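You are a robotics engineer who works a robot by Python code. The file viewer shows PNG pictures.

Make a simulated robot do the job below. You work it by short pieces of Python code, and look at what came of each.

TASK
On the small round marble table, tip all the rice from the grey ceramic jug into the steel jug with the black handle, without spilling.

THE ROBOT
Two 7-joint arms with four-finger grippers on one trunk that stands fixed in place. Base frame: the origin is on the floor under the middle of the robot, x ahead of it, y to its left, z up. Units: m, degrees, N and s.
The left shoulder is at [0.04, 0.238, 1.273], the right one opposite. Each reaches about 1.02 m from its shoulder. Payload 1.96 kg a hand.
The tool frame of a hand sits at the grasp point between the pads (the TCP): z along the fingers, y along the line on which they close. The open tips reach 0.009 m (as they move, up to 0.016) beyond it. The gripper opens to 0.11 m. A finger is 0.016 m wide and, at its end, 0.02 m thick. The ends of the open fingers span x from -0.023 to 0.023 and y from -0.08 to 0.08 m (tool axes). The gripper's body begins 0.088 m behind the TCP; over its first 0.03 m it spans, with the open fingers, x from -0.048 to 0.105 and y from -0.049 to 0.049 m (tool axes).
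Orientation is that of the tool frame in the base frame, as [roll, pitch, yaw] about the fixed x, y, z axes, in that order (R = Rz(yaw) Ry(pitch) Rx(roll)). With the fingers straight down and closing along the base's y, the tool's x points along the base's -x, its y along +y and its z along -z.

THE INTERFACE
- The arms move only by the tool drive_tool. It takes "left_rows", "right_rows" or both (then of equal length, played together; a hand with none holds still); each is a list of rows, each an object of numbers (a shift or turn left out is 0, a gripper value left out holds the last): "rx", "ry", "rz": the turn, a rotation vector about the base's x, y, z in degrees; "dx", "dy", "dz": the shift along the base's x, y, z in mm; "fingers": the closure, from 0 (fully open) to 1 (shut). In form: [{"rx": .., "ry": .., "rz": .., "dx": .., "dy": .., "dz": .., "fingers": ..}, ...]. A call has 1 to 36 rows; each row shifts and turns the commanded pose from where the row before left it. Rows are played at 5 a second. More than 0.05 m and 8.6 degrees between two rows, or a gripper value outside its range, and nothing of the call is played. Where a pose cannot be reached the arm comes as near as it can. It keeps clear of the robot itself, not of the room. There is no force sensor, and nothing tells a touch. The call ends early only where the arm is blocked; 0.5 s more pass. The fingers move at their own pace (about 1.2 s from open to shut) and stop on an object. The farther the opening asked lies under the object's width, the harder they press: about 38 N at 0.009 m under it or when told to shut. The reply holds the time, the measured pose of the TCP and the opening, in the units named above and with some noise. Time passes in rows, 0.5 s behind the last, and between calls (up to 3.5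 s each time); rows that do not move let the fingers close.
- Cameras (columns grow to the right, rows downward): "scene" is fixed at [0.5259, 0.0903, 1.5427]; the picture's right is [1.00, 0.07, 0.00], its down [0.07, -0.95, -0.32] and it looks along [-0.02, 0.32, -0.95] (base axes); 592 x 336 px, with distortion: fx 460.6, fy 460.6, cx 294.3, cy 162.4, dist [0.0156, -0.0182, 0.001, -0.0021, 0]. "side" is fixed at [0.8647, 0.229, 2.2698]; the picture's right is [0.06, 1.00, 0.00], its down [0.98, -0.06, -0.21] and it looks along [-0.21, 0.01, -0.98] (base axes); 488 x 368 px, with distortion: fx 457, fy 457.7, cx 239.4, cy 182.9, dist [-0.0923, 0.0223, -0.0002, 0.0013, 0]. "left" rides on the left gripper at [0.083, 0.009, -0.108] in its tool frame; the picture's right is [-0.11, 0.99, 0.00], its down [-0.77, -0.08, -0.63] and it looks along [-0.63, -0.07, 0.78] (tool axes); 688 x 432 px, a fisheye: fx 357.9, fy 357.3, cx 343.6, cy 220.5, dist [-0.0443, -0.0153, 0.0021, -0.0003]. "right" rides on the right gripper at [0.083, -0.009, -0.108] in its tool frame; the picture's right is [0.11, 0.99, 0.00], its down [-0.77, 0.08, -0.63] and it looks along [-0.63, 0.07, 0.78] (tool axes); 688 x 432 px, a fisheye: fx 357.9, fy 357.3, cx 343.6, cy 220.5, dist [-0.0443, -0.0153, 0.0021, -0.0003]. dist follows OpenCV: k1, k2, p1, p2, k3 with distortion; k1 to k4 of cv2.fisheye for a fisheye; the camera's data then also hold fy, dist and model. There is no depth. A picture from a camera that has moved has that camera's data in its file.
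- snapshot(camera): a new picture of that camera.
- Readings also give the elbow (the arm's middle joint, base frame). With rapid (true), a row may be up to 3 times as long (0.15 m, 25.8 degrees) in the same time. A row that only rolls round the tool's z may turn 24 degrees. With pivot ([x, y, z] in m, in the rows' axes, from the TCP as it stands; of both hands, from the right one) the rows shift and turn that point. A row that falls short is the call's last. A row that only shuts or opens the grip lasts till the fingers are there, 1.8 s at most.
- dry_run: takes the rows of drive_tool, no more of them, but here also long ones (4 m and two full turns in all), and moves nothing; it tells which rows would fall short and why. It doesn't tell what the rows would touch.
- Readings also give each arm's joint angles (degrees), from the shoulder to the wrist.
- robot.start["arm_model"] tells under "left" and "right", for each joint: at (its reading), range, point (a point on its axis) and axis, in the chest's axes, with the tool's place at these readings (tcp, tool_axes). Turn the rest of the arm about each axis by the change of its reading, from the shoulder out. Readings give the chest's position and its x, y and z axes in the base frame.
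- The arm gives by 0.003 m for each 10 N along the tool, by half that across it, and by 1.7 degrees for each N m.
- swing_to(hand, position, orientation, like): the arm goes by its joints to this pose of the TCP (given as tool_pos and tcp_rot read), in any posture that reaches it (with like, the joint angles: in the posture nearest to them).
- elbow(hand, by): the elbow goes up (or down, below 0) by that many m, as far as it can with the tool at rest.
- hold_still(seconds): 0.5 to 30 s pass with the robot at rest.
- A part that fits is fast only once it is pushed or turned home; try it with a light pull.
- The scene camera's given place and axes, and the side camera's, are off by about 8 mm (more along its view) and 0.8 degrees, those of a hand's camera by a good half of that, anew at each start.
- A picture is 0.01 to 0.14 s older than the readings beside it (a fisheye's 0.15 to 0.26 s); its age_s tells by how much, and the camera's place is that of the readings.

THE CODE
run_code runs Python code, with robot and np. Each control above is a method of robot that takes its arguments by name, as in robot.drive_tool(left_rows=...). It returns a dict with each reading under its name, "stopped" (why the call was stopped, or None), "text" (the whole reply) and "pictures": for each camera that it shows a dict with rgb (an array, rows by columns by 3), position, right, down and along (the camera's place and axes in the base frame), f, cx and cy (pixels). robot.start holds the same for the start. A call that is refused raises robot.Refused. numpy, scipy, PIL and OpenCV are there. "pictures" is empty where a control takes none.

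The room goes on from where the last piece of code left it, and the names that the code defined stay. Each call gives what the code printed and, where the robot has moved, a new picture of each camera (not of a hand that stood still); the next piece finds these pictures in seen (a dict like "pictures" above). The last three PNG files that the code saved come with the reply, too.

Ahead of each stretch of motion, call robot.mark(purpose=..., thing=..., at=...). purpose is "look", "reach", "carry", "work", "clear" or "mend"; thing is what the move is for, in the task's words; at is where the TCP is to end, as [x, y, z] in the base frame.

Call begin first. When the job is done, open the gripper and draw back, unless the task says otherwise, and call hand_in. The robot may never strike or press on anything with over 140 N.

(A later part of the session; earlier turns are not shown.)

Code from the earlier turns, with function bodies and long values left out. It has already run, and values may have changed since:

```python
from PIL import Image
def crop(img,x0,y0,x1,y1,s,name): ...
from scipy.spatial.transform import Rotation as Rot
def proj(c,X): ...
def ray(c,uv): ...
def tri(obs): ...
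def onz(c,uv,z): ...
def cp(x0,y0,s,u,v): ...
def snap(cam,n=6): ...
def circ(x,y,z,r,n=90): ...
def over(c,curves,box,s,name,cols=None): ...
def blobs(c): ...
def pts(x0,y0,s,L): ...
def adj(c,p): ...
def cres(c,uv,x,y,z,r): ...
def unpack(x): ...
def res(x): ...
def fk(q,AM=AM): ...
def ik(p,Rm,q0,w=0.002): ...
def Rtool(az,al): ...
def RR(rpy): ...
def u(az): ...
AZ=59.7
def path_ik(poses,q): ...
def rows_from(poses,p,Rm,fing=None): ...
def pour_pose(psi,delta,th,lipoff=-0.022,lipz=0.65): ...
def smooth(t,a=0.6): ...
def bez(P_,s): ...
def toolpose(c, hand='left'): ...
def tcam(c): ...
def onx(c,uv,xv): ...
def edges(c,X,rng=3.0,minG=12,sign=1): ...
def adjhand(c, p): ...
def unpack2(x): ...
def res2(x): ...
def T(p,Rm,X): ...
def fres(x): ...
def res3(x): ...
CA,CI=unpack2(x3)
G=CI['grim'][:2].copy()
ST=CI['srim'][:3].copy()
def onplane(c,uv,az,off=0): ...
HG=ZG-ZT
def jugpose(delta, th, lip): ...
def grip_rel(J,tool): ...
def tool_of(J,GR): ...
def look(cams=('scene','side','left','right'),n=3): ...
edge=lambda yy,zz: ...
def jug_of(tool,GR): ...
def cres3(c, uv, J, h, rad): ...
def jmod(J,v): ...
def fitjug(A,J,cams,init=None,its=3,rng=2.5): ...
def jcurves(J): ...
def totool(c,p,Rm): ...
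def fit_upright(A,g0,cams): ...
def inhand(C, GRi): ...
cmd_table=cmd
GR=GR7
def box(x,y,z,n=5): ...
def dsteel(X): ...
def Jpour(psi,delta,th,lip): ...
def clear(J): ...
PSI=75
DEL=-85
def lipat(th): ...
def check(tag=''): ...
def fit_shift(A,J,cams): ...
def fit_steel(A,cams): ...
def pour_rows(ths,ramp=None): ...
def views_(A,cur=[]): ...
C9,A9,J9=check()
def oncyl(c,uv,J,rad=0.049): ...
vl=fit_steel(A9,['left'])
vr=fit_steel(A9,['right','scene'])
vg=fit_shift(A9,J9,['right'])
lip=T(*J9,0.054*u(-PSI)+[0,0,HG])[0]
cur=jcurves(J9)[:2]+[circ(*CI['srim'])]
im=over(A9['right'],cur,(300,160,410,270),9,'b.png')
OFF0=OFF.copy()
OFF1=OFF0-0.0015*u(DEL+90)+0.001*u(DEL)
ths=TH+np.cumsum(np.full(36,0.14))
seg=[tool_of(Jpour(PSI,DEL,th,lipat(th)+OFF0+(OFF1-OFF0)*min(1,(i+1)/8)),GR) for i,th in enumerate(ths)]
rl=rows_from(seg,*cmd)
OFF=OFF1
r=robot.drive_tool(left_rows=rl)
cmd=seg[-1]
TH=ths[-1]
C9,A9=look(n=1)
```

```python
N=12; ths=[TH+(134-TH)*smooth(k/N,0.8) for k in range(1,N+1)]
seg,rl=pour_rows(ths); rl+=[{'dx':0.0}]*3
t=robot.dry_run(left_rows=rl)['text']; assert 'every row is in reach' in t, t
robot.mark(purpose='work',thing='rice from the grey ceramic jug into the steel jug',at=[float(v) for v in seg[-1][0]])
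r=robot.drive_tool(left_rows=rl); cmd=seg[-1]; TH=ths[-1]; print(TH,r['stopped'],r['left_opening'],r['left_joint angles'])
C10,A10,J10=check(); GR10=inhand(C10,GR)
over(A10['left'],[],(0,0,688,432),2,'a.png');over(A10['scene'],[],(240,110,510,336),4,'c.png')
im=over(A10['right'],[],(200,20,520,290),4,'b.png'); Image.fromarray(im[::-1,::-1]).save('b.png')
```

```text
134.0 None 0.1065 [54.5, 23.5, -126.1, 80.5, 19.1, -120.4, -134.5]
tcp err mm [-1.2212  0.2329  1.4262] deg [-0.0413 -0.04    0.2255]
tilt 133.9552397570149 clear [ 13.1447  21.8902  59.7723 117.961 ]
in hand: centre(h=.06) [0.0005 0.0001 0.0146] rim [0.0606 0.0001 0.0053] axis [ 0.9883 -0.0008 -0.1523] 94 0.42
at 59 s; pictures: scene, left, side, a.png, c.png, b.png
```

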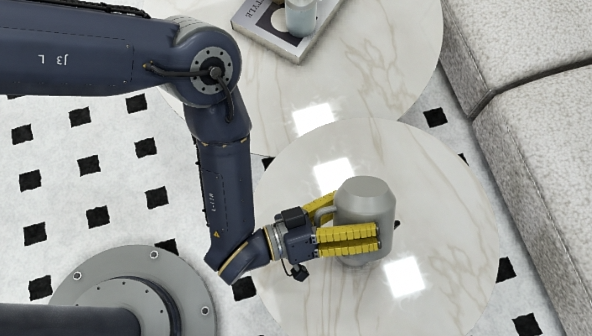

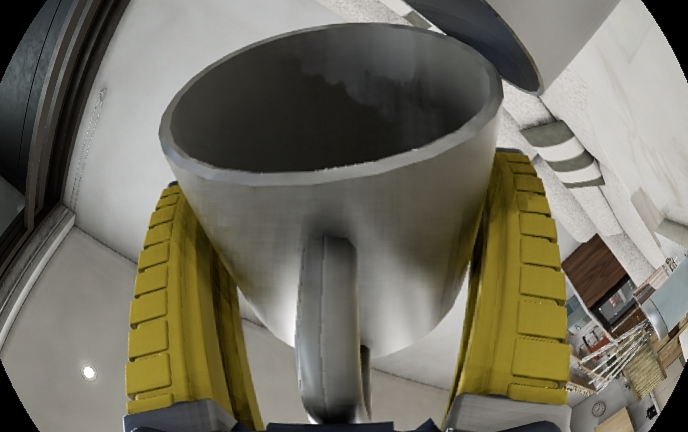

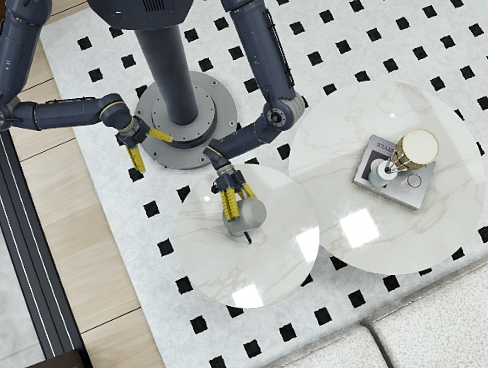

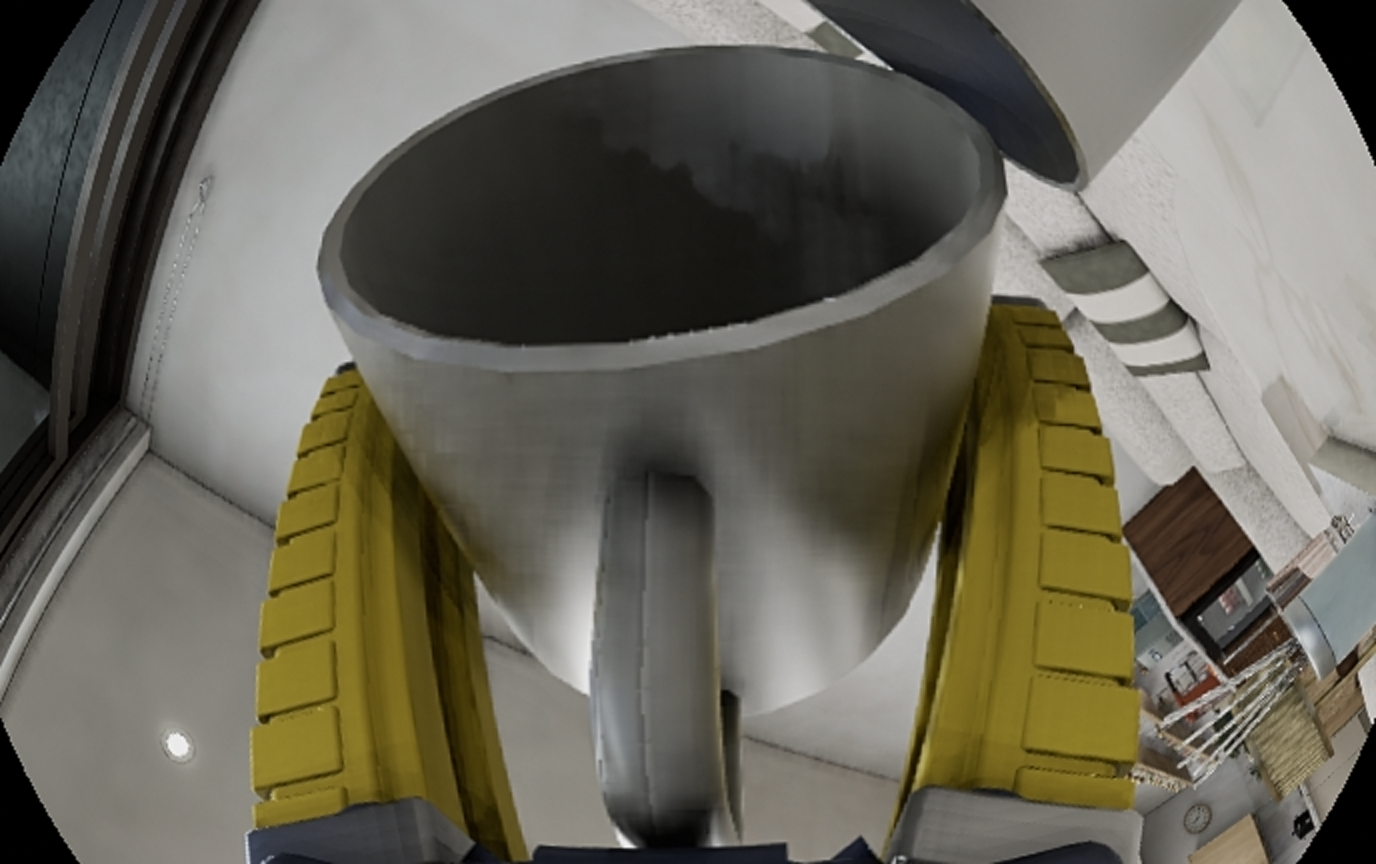

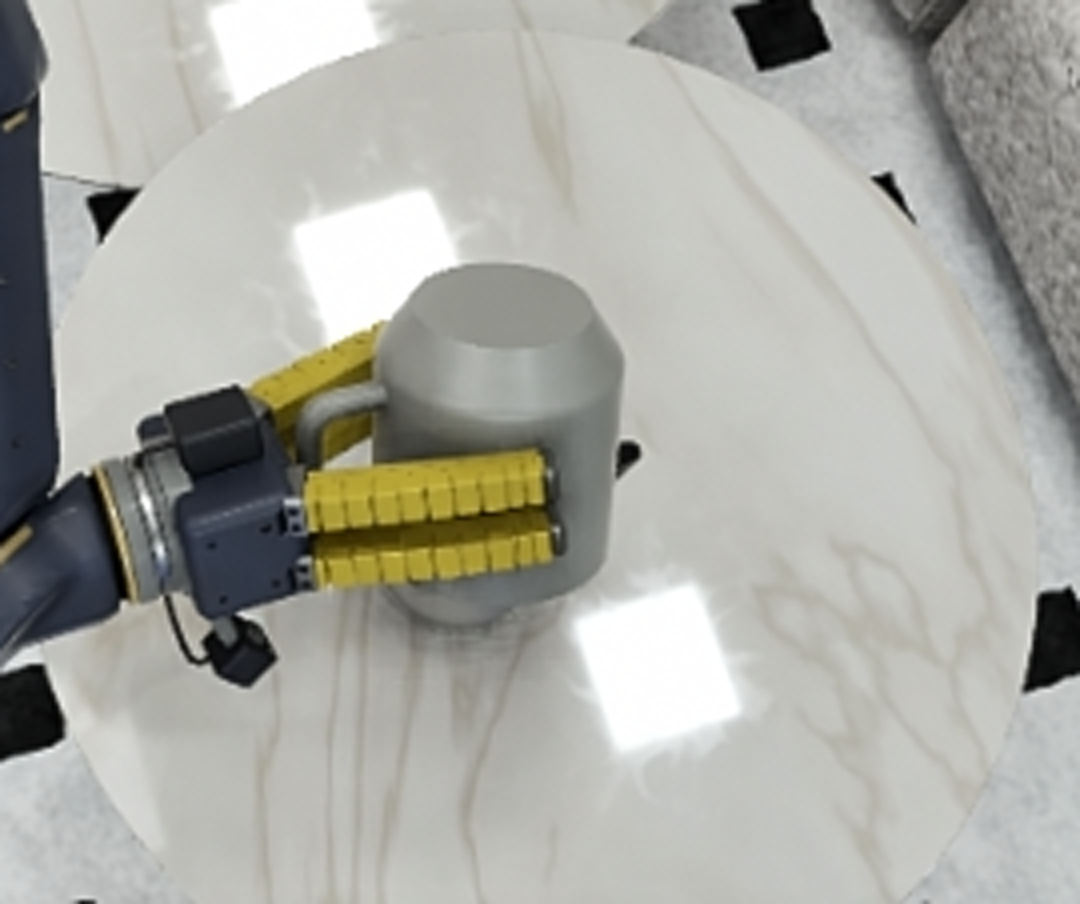

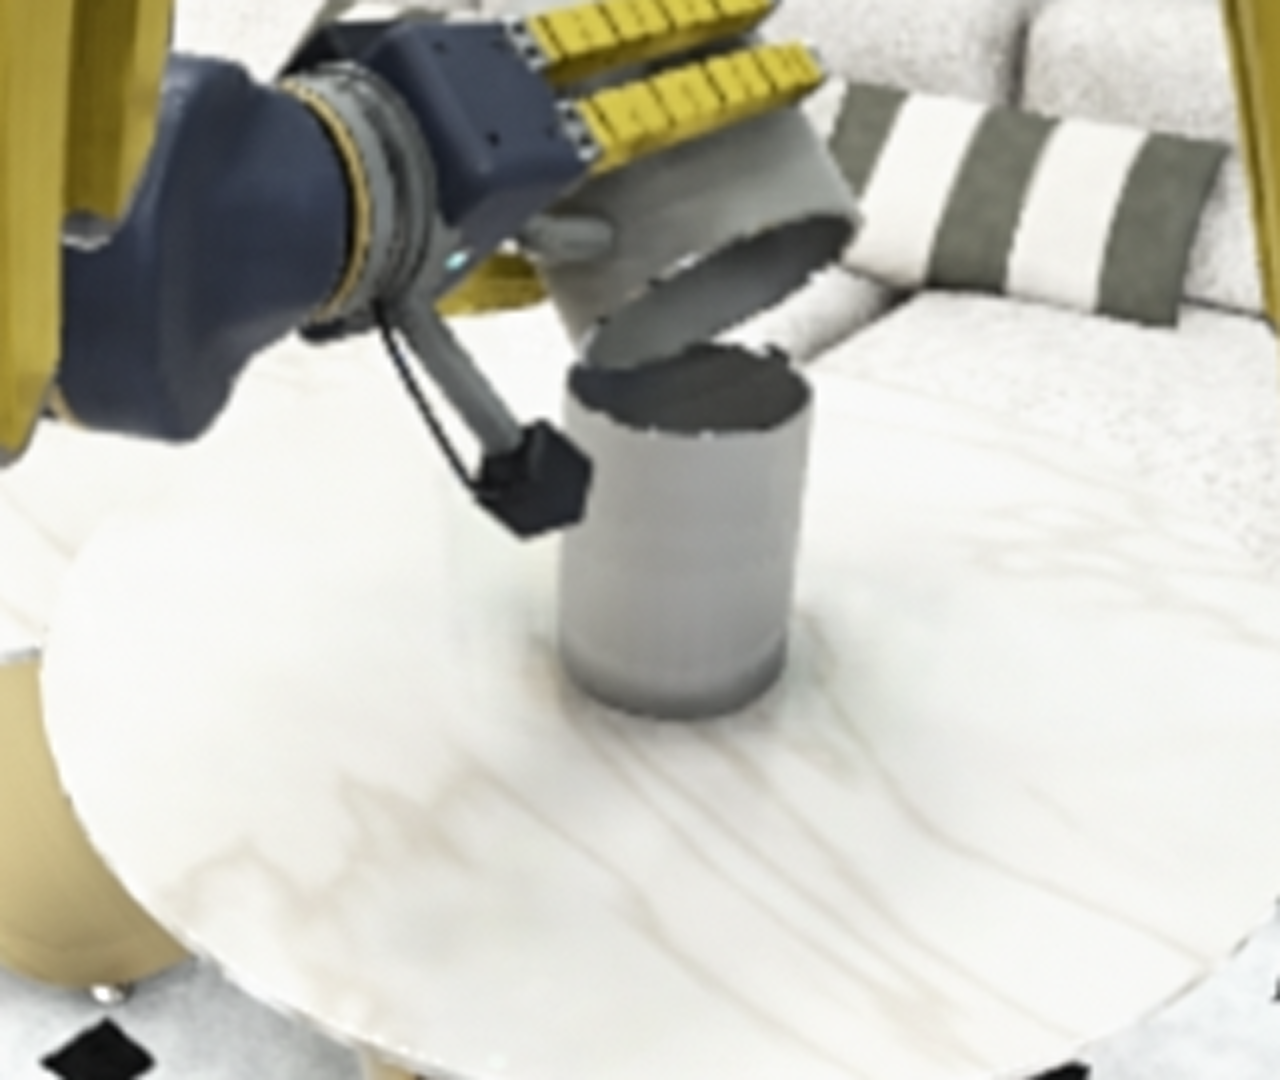

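```python
# the pose in which it stood on the table when gripped, moved to its first place
Jt=jug_of(cmd_table,GR); shift=np.r_[G-np.array([0.5270,0.3642]),0]; print(Jt[0],shift)
tool_down=(cmd_table[0]+shift,cmd_table[1]); tool_above=(tool_down[0]+[0,0,0.015],tool_down[1])
Je=jug_of(tool_above,GR); lip_e=T(*Je,0.054*u(-PSI)+[0,0,HG])[0]; lip_0=lipat(TH)+OFF
corr=Rot.from_matrix(Je[1]@Jpour(PSI,AZ-PSI,0,lip_e)[1].T).as_rotvec()
N=32; seg=[]; info=[]
for k in range(1,N+1):
    s=smooth(k/N,0.6)
    lip=bez([lip_0,lip_0+[0,0.005,0.045],lip_e+[0.03,-0.07,0.06],lip_e+[0,0,0.035],lip_e],s)
    th=TH*(1-s)**1.2; de=DEL+(AZ-PSI-DEL)*smooth(np.clip((s-0.2)/0.8,0,1),0.7)
    J=Jpour(PSI,de,th,lip); Q=Rot.from_rotvec(corr*s).as_matrix(); J=(lip+Q@(J[0]-lip),Q@J[1])
    seg.append(tool_of(J,GR)); info.append((round(th),round(de),np.round(clear(J)*1000)))
rl=rows_from(seg,*cmd)
for i,rw in list(zip(info,rl))[1::2]: print(i,round(np.linalg.norm([rw['dx'],rw['dy'],rw['dz']]),1),round(np.linalg.norm([rw['rx'],rw['ry'],rw['rz']]),1))
t=robot.dry_run(left_rows=rows_from(seg+[tool_down],*cmd))['text']; print(t); assert 'every row is in reach' in t
assert min(i[2].min() for i in info)>=10 and max(np.linalg.norm([w['rx'],w['ry'],w['rz']]) for w in rl)<8.5
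robot.mark(purpose='carry',thing='grey ceramic jug',at=[float(v) for v in tool_down[0]])
r=robot.drive_tool(left_rows=rl); cmd=seg[-1]; print(r['text'])
C11,A11,J11=check(); GR11=inhand(C11,GR); print(jug_of(toolpose(C11['left']),GR11))
over(A11['scene'],[],(260,110,420,290),6,'a.png');over(A11['side'],[],(205,160,315,260),9,'b.png');
```

```text
[0.5253 0.364  0.5188] [0.0145 0.0252 0.    ]
(129, -85, array([ 17.,  23.,  61., 127.])) 5.1 2.7
(122, -85, array([ 22.,  26.,  65., 134.])) 6.6 3.6
(114, -85, array([ 28.,  30.,  72., 138.])) 8.0 4.4
(104, -85, array([ 33.,  34.,  81., 139.])) 9.3 5.0
(94, -83, array([ 39.,  38.,  90., 140.])) 10.3 5.7
(82, -78, array([ 45.,  43.,  98., 135.])) 11.4 6.4
(70, -71, array([ 53.,  47., 104., 124.])) 12.3 7.1
(58, -62, array([ 60.,  50., 106., 113.])) 12.7 7.5
(47, -52, array([ 67.,  53., 104., 102.])) 12.2 7.6
(36, -42, array([73., 56., 99., 85.])) 11.1 7.2
(26, -34, array([76., 58., 90., 67.])) 9.8 6.3
(18, -27, array([78., 59., 80., 51.])) 8.6 5.2
(11, -21, array([78., 57., 71., 38.])) 7.4 4.0
(6, -18, array([78., 55., 65., 27.])) 6.1 2.9
(2, -16, array([77., 53., 60., 20.])) 4.6 1.9
(0, -15, array([76., 50., 58., 15.])) 2.9 0.9
every row is in reach
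t: 66.1
left_tool_pos: [0.5318, 0.3775, 0.6]
left_tcp_rot: [-177.8, -81.8, 57.4]
left_opening: 0.1065
left_joint angles: [24.4, 15.7, -72.6, 47.8, 0.9, -114.0, -9.2]
left_elbow: [0.2292, 0.3272, 0.879]
right_tool_pos: [0.4101, -0.0352, 0.8004]
right_tcp_rot: [-179.7, 32.7, -132.7]
right_opening: 0.11
right_joint angles: [43.8, 35.6, -88.1, 127.5, 44.8, -81.8, 70.4]
right_elbow: [0.3024, -0.4696, 1.0005]
left joints allow a turn about the tool's z of: [190.0, -200.0]
chest position: [0.0005, 0.001, 1.2725]
chest axes: [[1.0, 0.0, -0.0002], [0.0, 1.0, 0.0], [0.0002, 0.0, 1.0]]
tcp err mm [-1.3391 -0.738   2.5351] deg [-0.0863  0.3281 -0.2685]
tilt 0.7225308401349019 clear [76.2528 50.8457 59.3848 16.9299]
in hand: centre(h=.06) [-0.0009 -0.      0.0138] rim [ 0.0595 -0.0001  0.0058] axis [ 0.9914 -0.0013 -0.1311] 120 0.2
(array([0.5382, 0.3883, 0.5363]), array([[ 0.507 , -0.8619,  0.0087],
       [ 0.8618,  0.5071,  0.0092],
       [-0.0123,  0.0029,  0.9999]]))
at 66 s; pictures: scene, left, side, a.png, b.png
```

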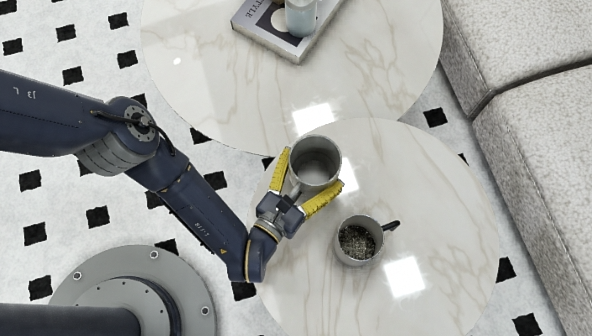

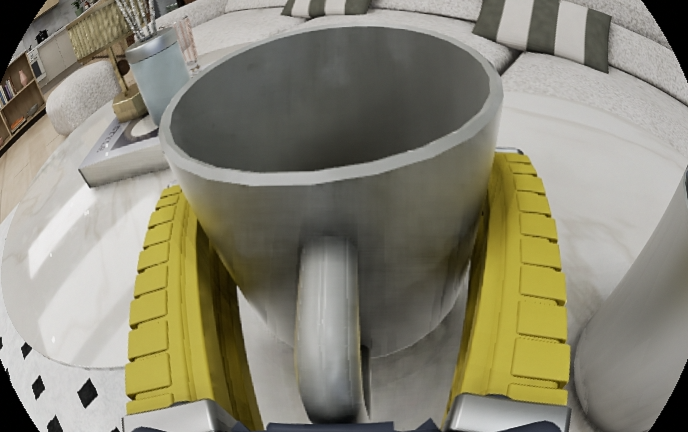

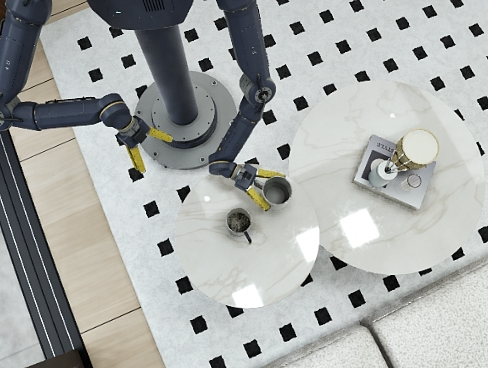

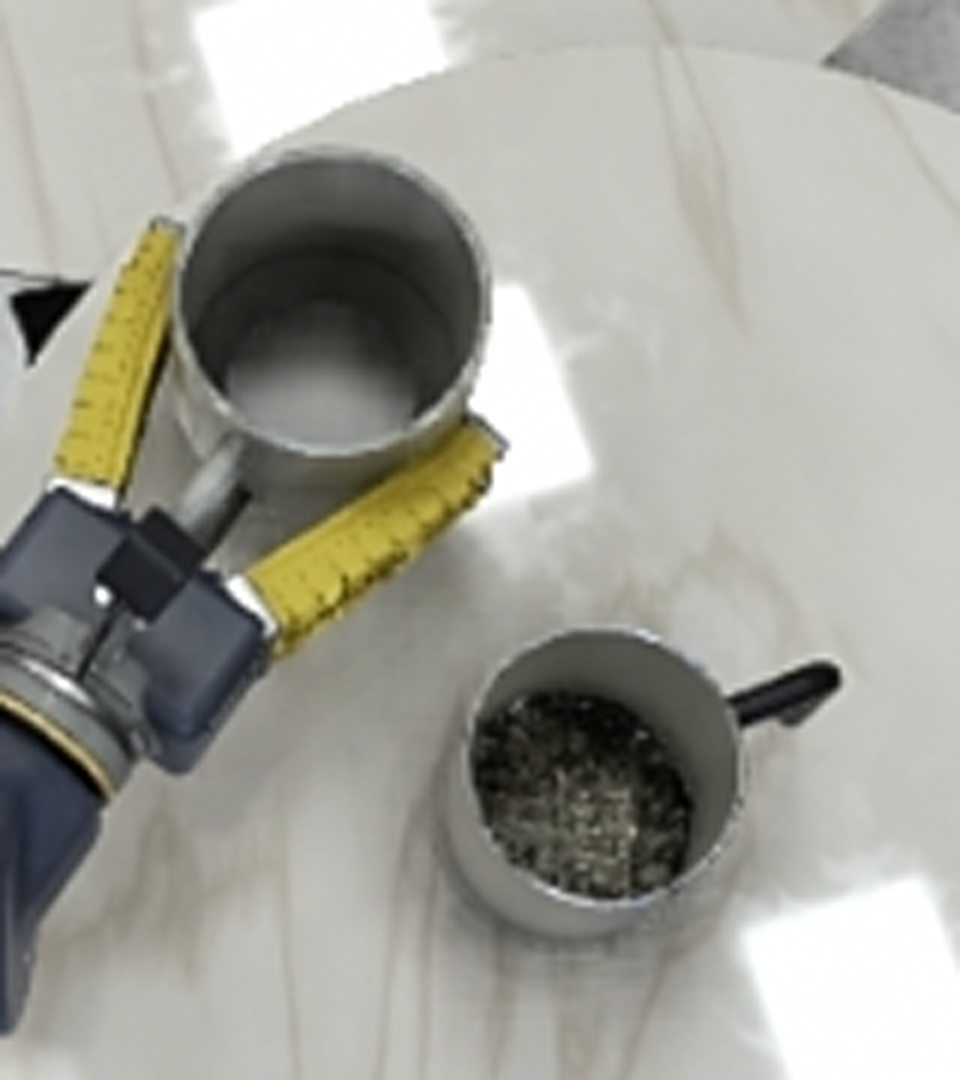

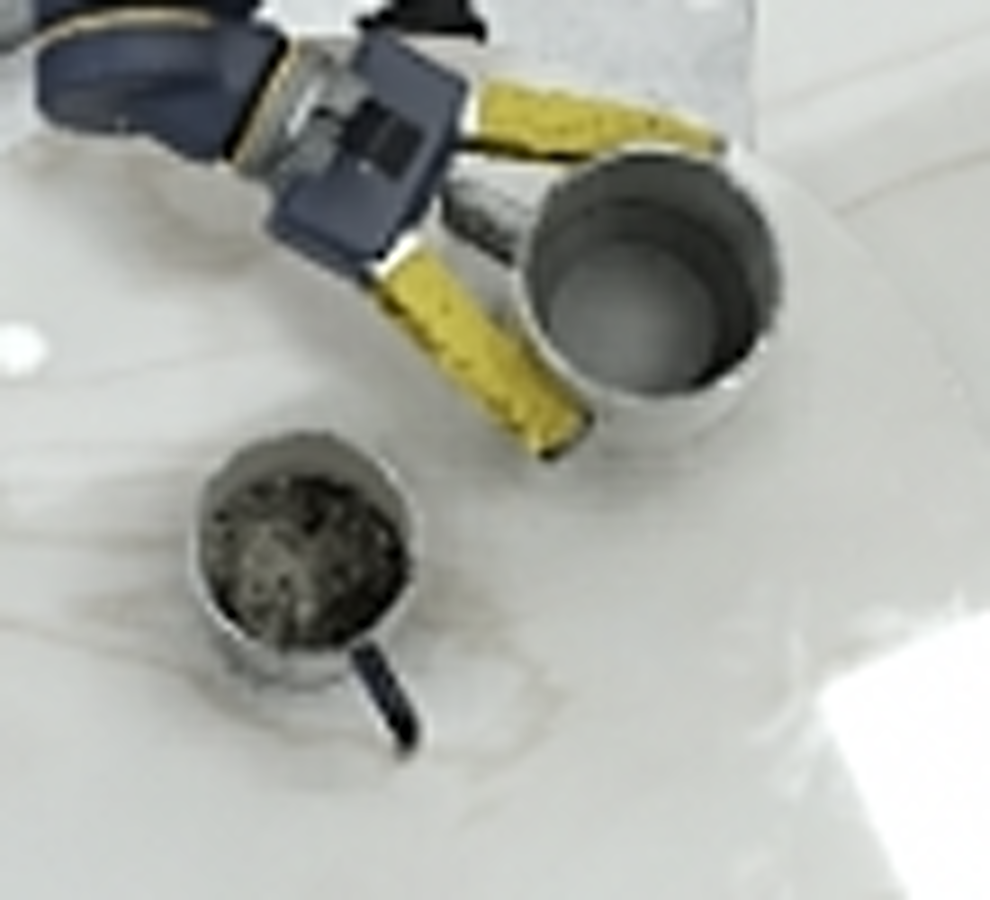

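```python
N=6; tgt=cmd[0]+[0.001,0.0005,-0.0178]
seg=[(cmd[0]+(tgt-cmd[0])*smooth(k/N,0.9),cmd[1]) for k in range(1,N+1)]
robot.mark(purpose='carry',thing='grey ceramic jug',at=[float(v) for v in tgt])
r=robot.drive_tool(left_rows=rows_from(seg,*cmd)); cmd=seg[-1]; print(r['left_tool_pos'],r['left_tcp_rot'],r['stopped'])
assert r['left_tool_pos'][2]<0.5845
pe=cmd[0]-0.13*u(AZ)+[0,0,0.11]; Re=Rtool(AZ,35)
N=13; seg=[]
for k in range(1,N+1):
    s=smooth(k/N,0.8)
    seg.append((bez([cmd[0],cmd[0]-0.07*cmd[1][:,2],cmd[0]-0.12*u(AZ)+[0,0,0.04],pe],s),Rot.from_rotvec(Rot.from_matrix(Re@cmd[1].T).as_rotvec()*s**2).as_matrix()@cmd[1]))
rl=[{'fingers':0.0}]+rows_from(seg,*cmd)
t=robot.dry_run(left_rows=rl)['text']; print(t); assert 'every row is in reach' in t
robot.mark(purpose='clear',thing='grey ceramic jug',at=[float(v) for v in pe])
r=robot.drive_tool(left_rows=rl); cmd=seg[-1]; print(r['text'])
C12,A12=look(n=4)
print('grey',fit_upright(A12,G,['scene','side']),'start',G,'steel shift mm',fit_steel(A12,['scene','side'])*1000)
over(A12['scene'],[],(240,110,510,336),4,'a.png');over(A12['left'],[],(0,0,688,432),2,'b.png');over(A12['side'],[],(165,150,330,315),6,'c.png');
```

```text
[0.5326, 0.3771, 0.5805] [-177.8, -81.8, 57.4] None
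every row is in reach
t: 71.1
left_tool_pos: [0.4662, 0.2653, 0.69]
left_tcp_rot: [179.8, -54.9, 59.6]
left_opening: 0.1102
left_joint angles: [13.3, 20.8, -54.7, 96.9, 21.8, -136.2, -23.3]
left_elbow: [0.1548, 0.3699, 0.8658]
right_tool_pos: [0.41, -0.0352, 0.8004]
right_tcp_rot: [-179.7, 32.7, -132.7]
right_opening: 0.11
right_joint angles: [43.8, 35.6, -88.1, 127.5, 44.8, -81.8, 70.4]
right_elbow: [0.3024, -0.4696, 1.0005]
left joints allow a turn about the tool's z of: [200.0, -210.0]
chest position: [0.0003, 0.001, 1.2725]
chest axes: [[1.0, 0.0, 0.0], [0.0, 1.0, 0.0], [0.0, 0.0, 1.0]]
grey (array([0.5395, 0.3879]), {'scene': 0.64, 'side': 0.2}) start [0.5415 0.3894] steel shift mm [-0.2637  0.2852 -1.9153]
at 71 s; pictures: scene, left, side, a.png, b.png, c.png
```

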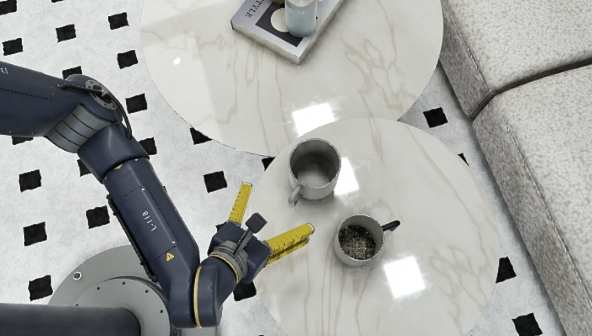

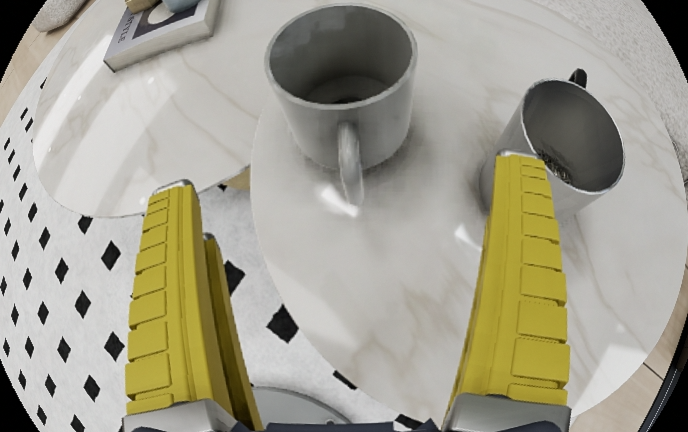

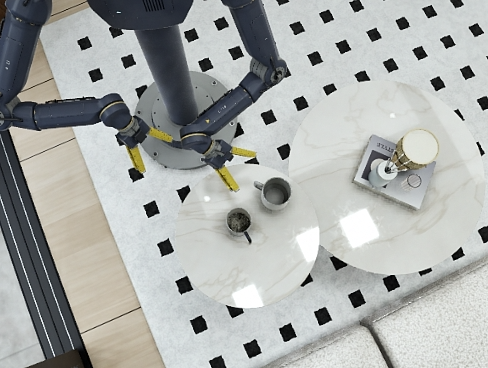

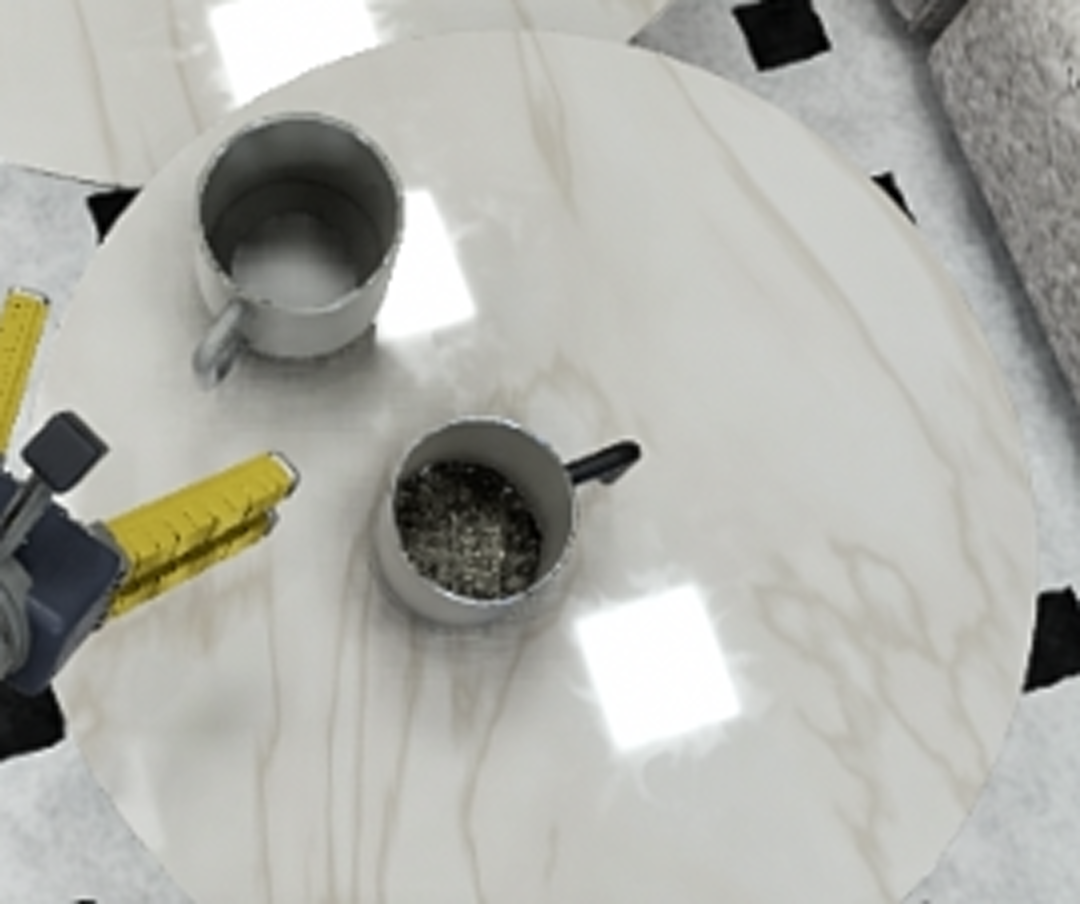

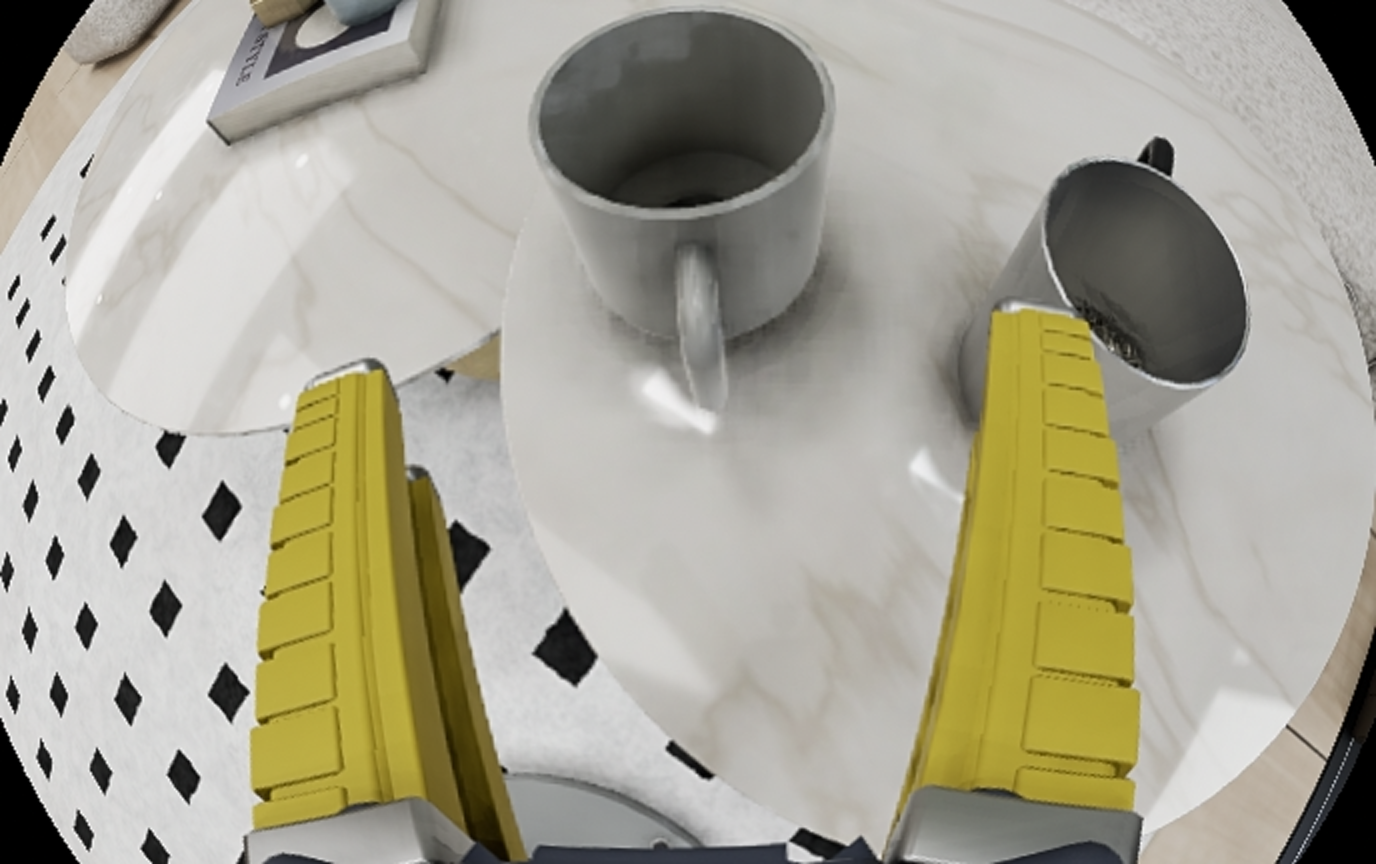

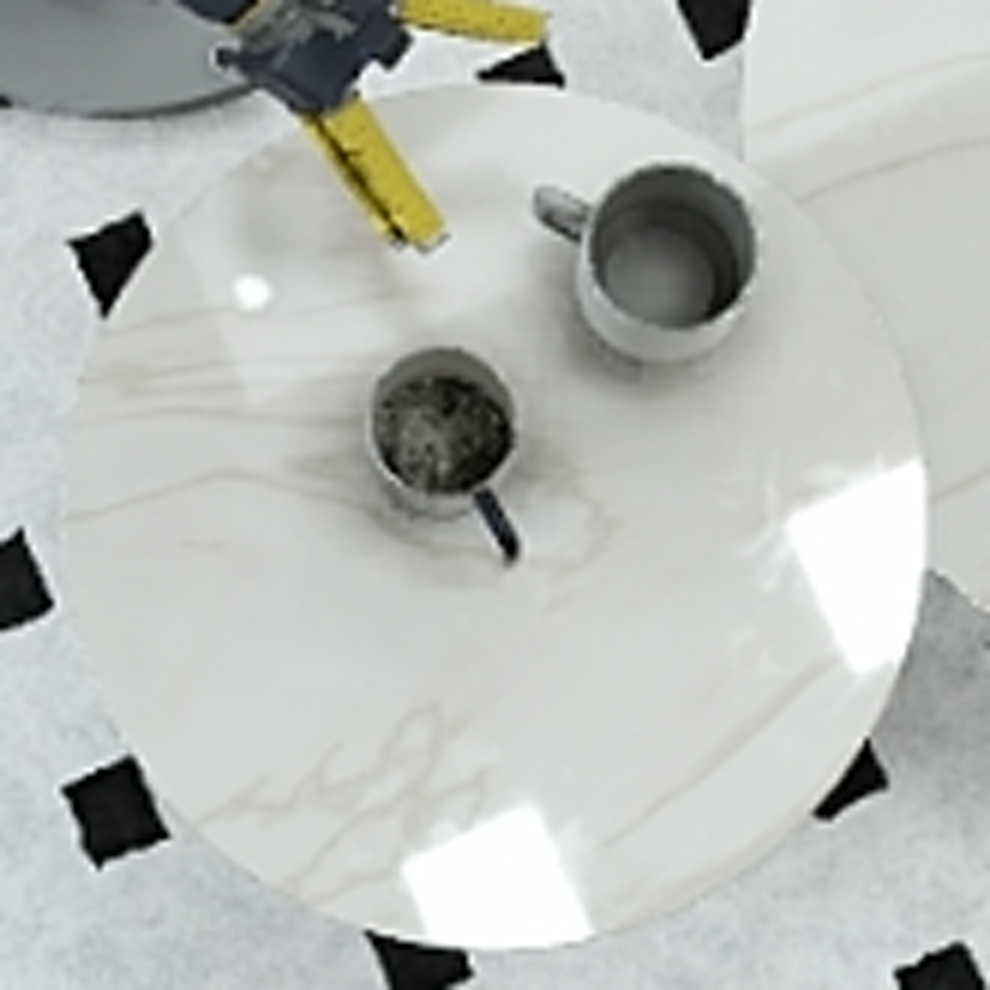

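Request:
hand_in()

```text
Handed in.
```

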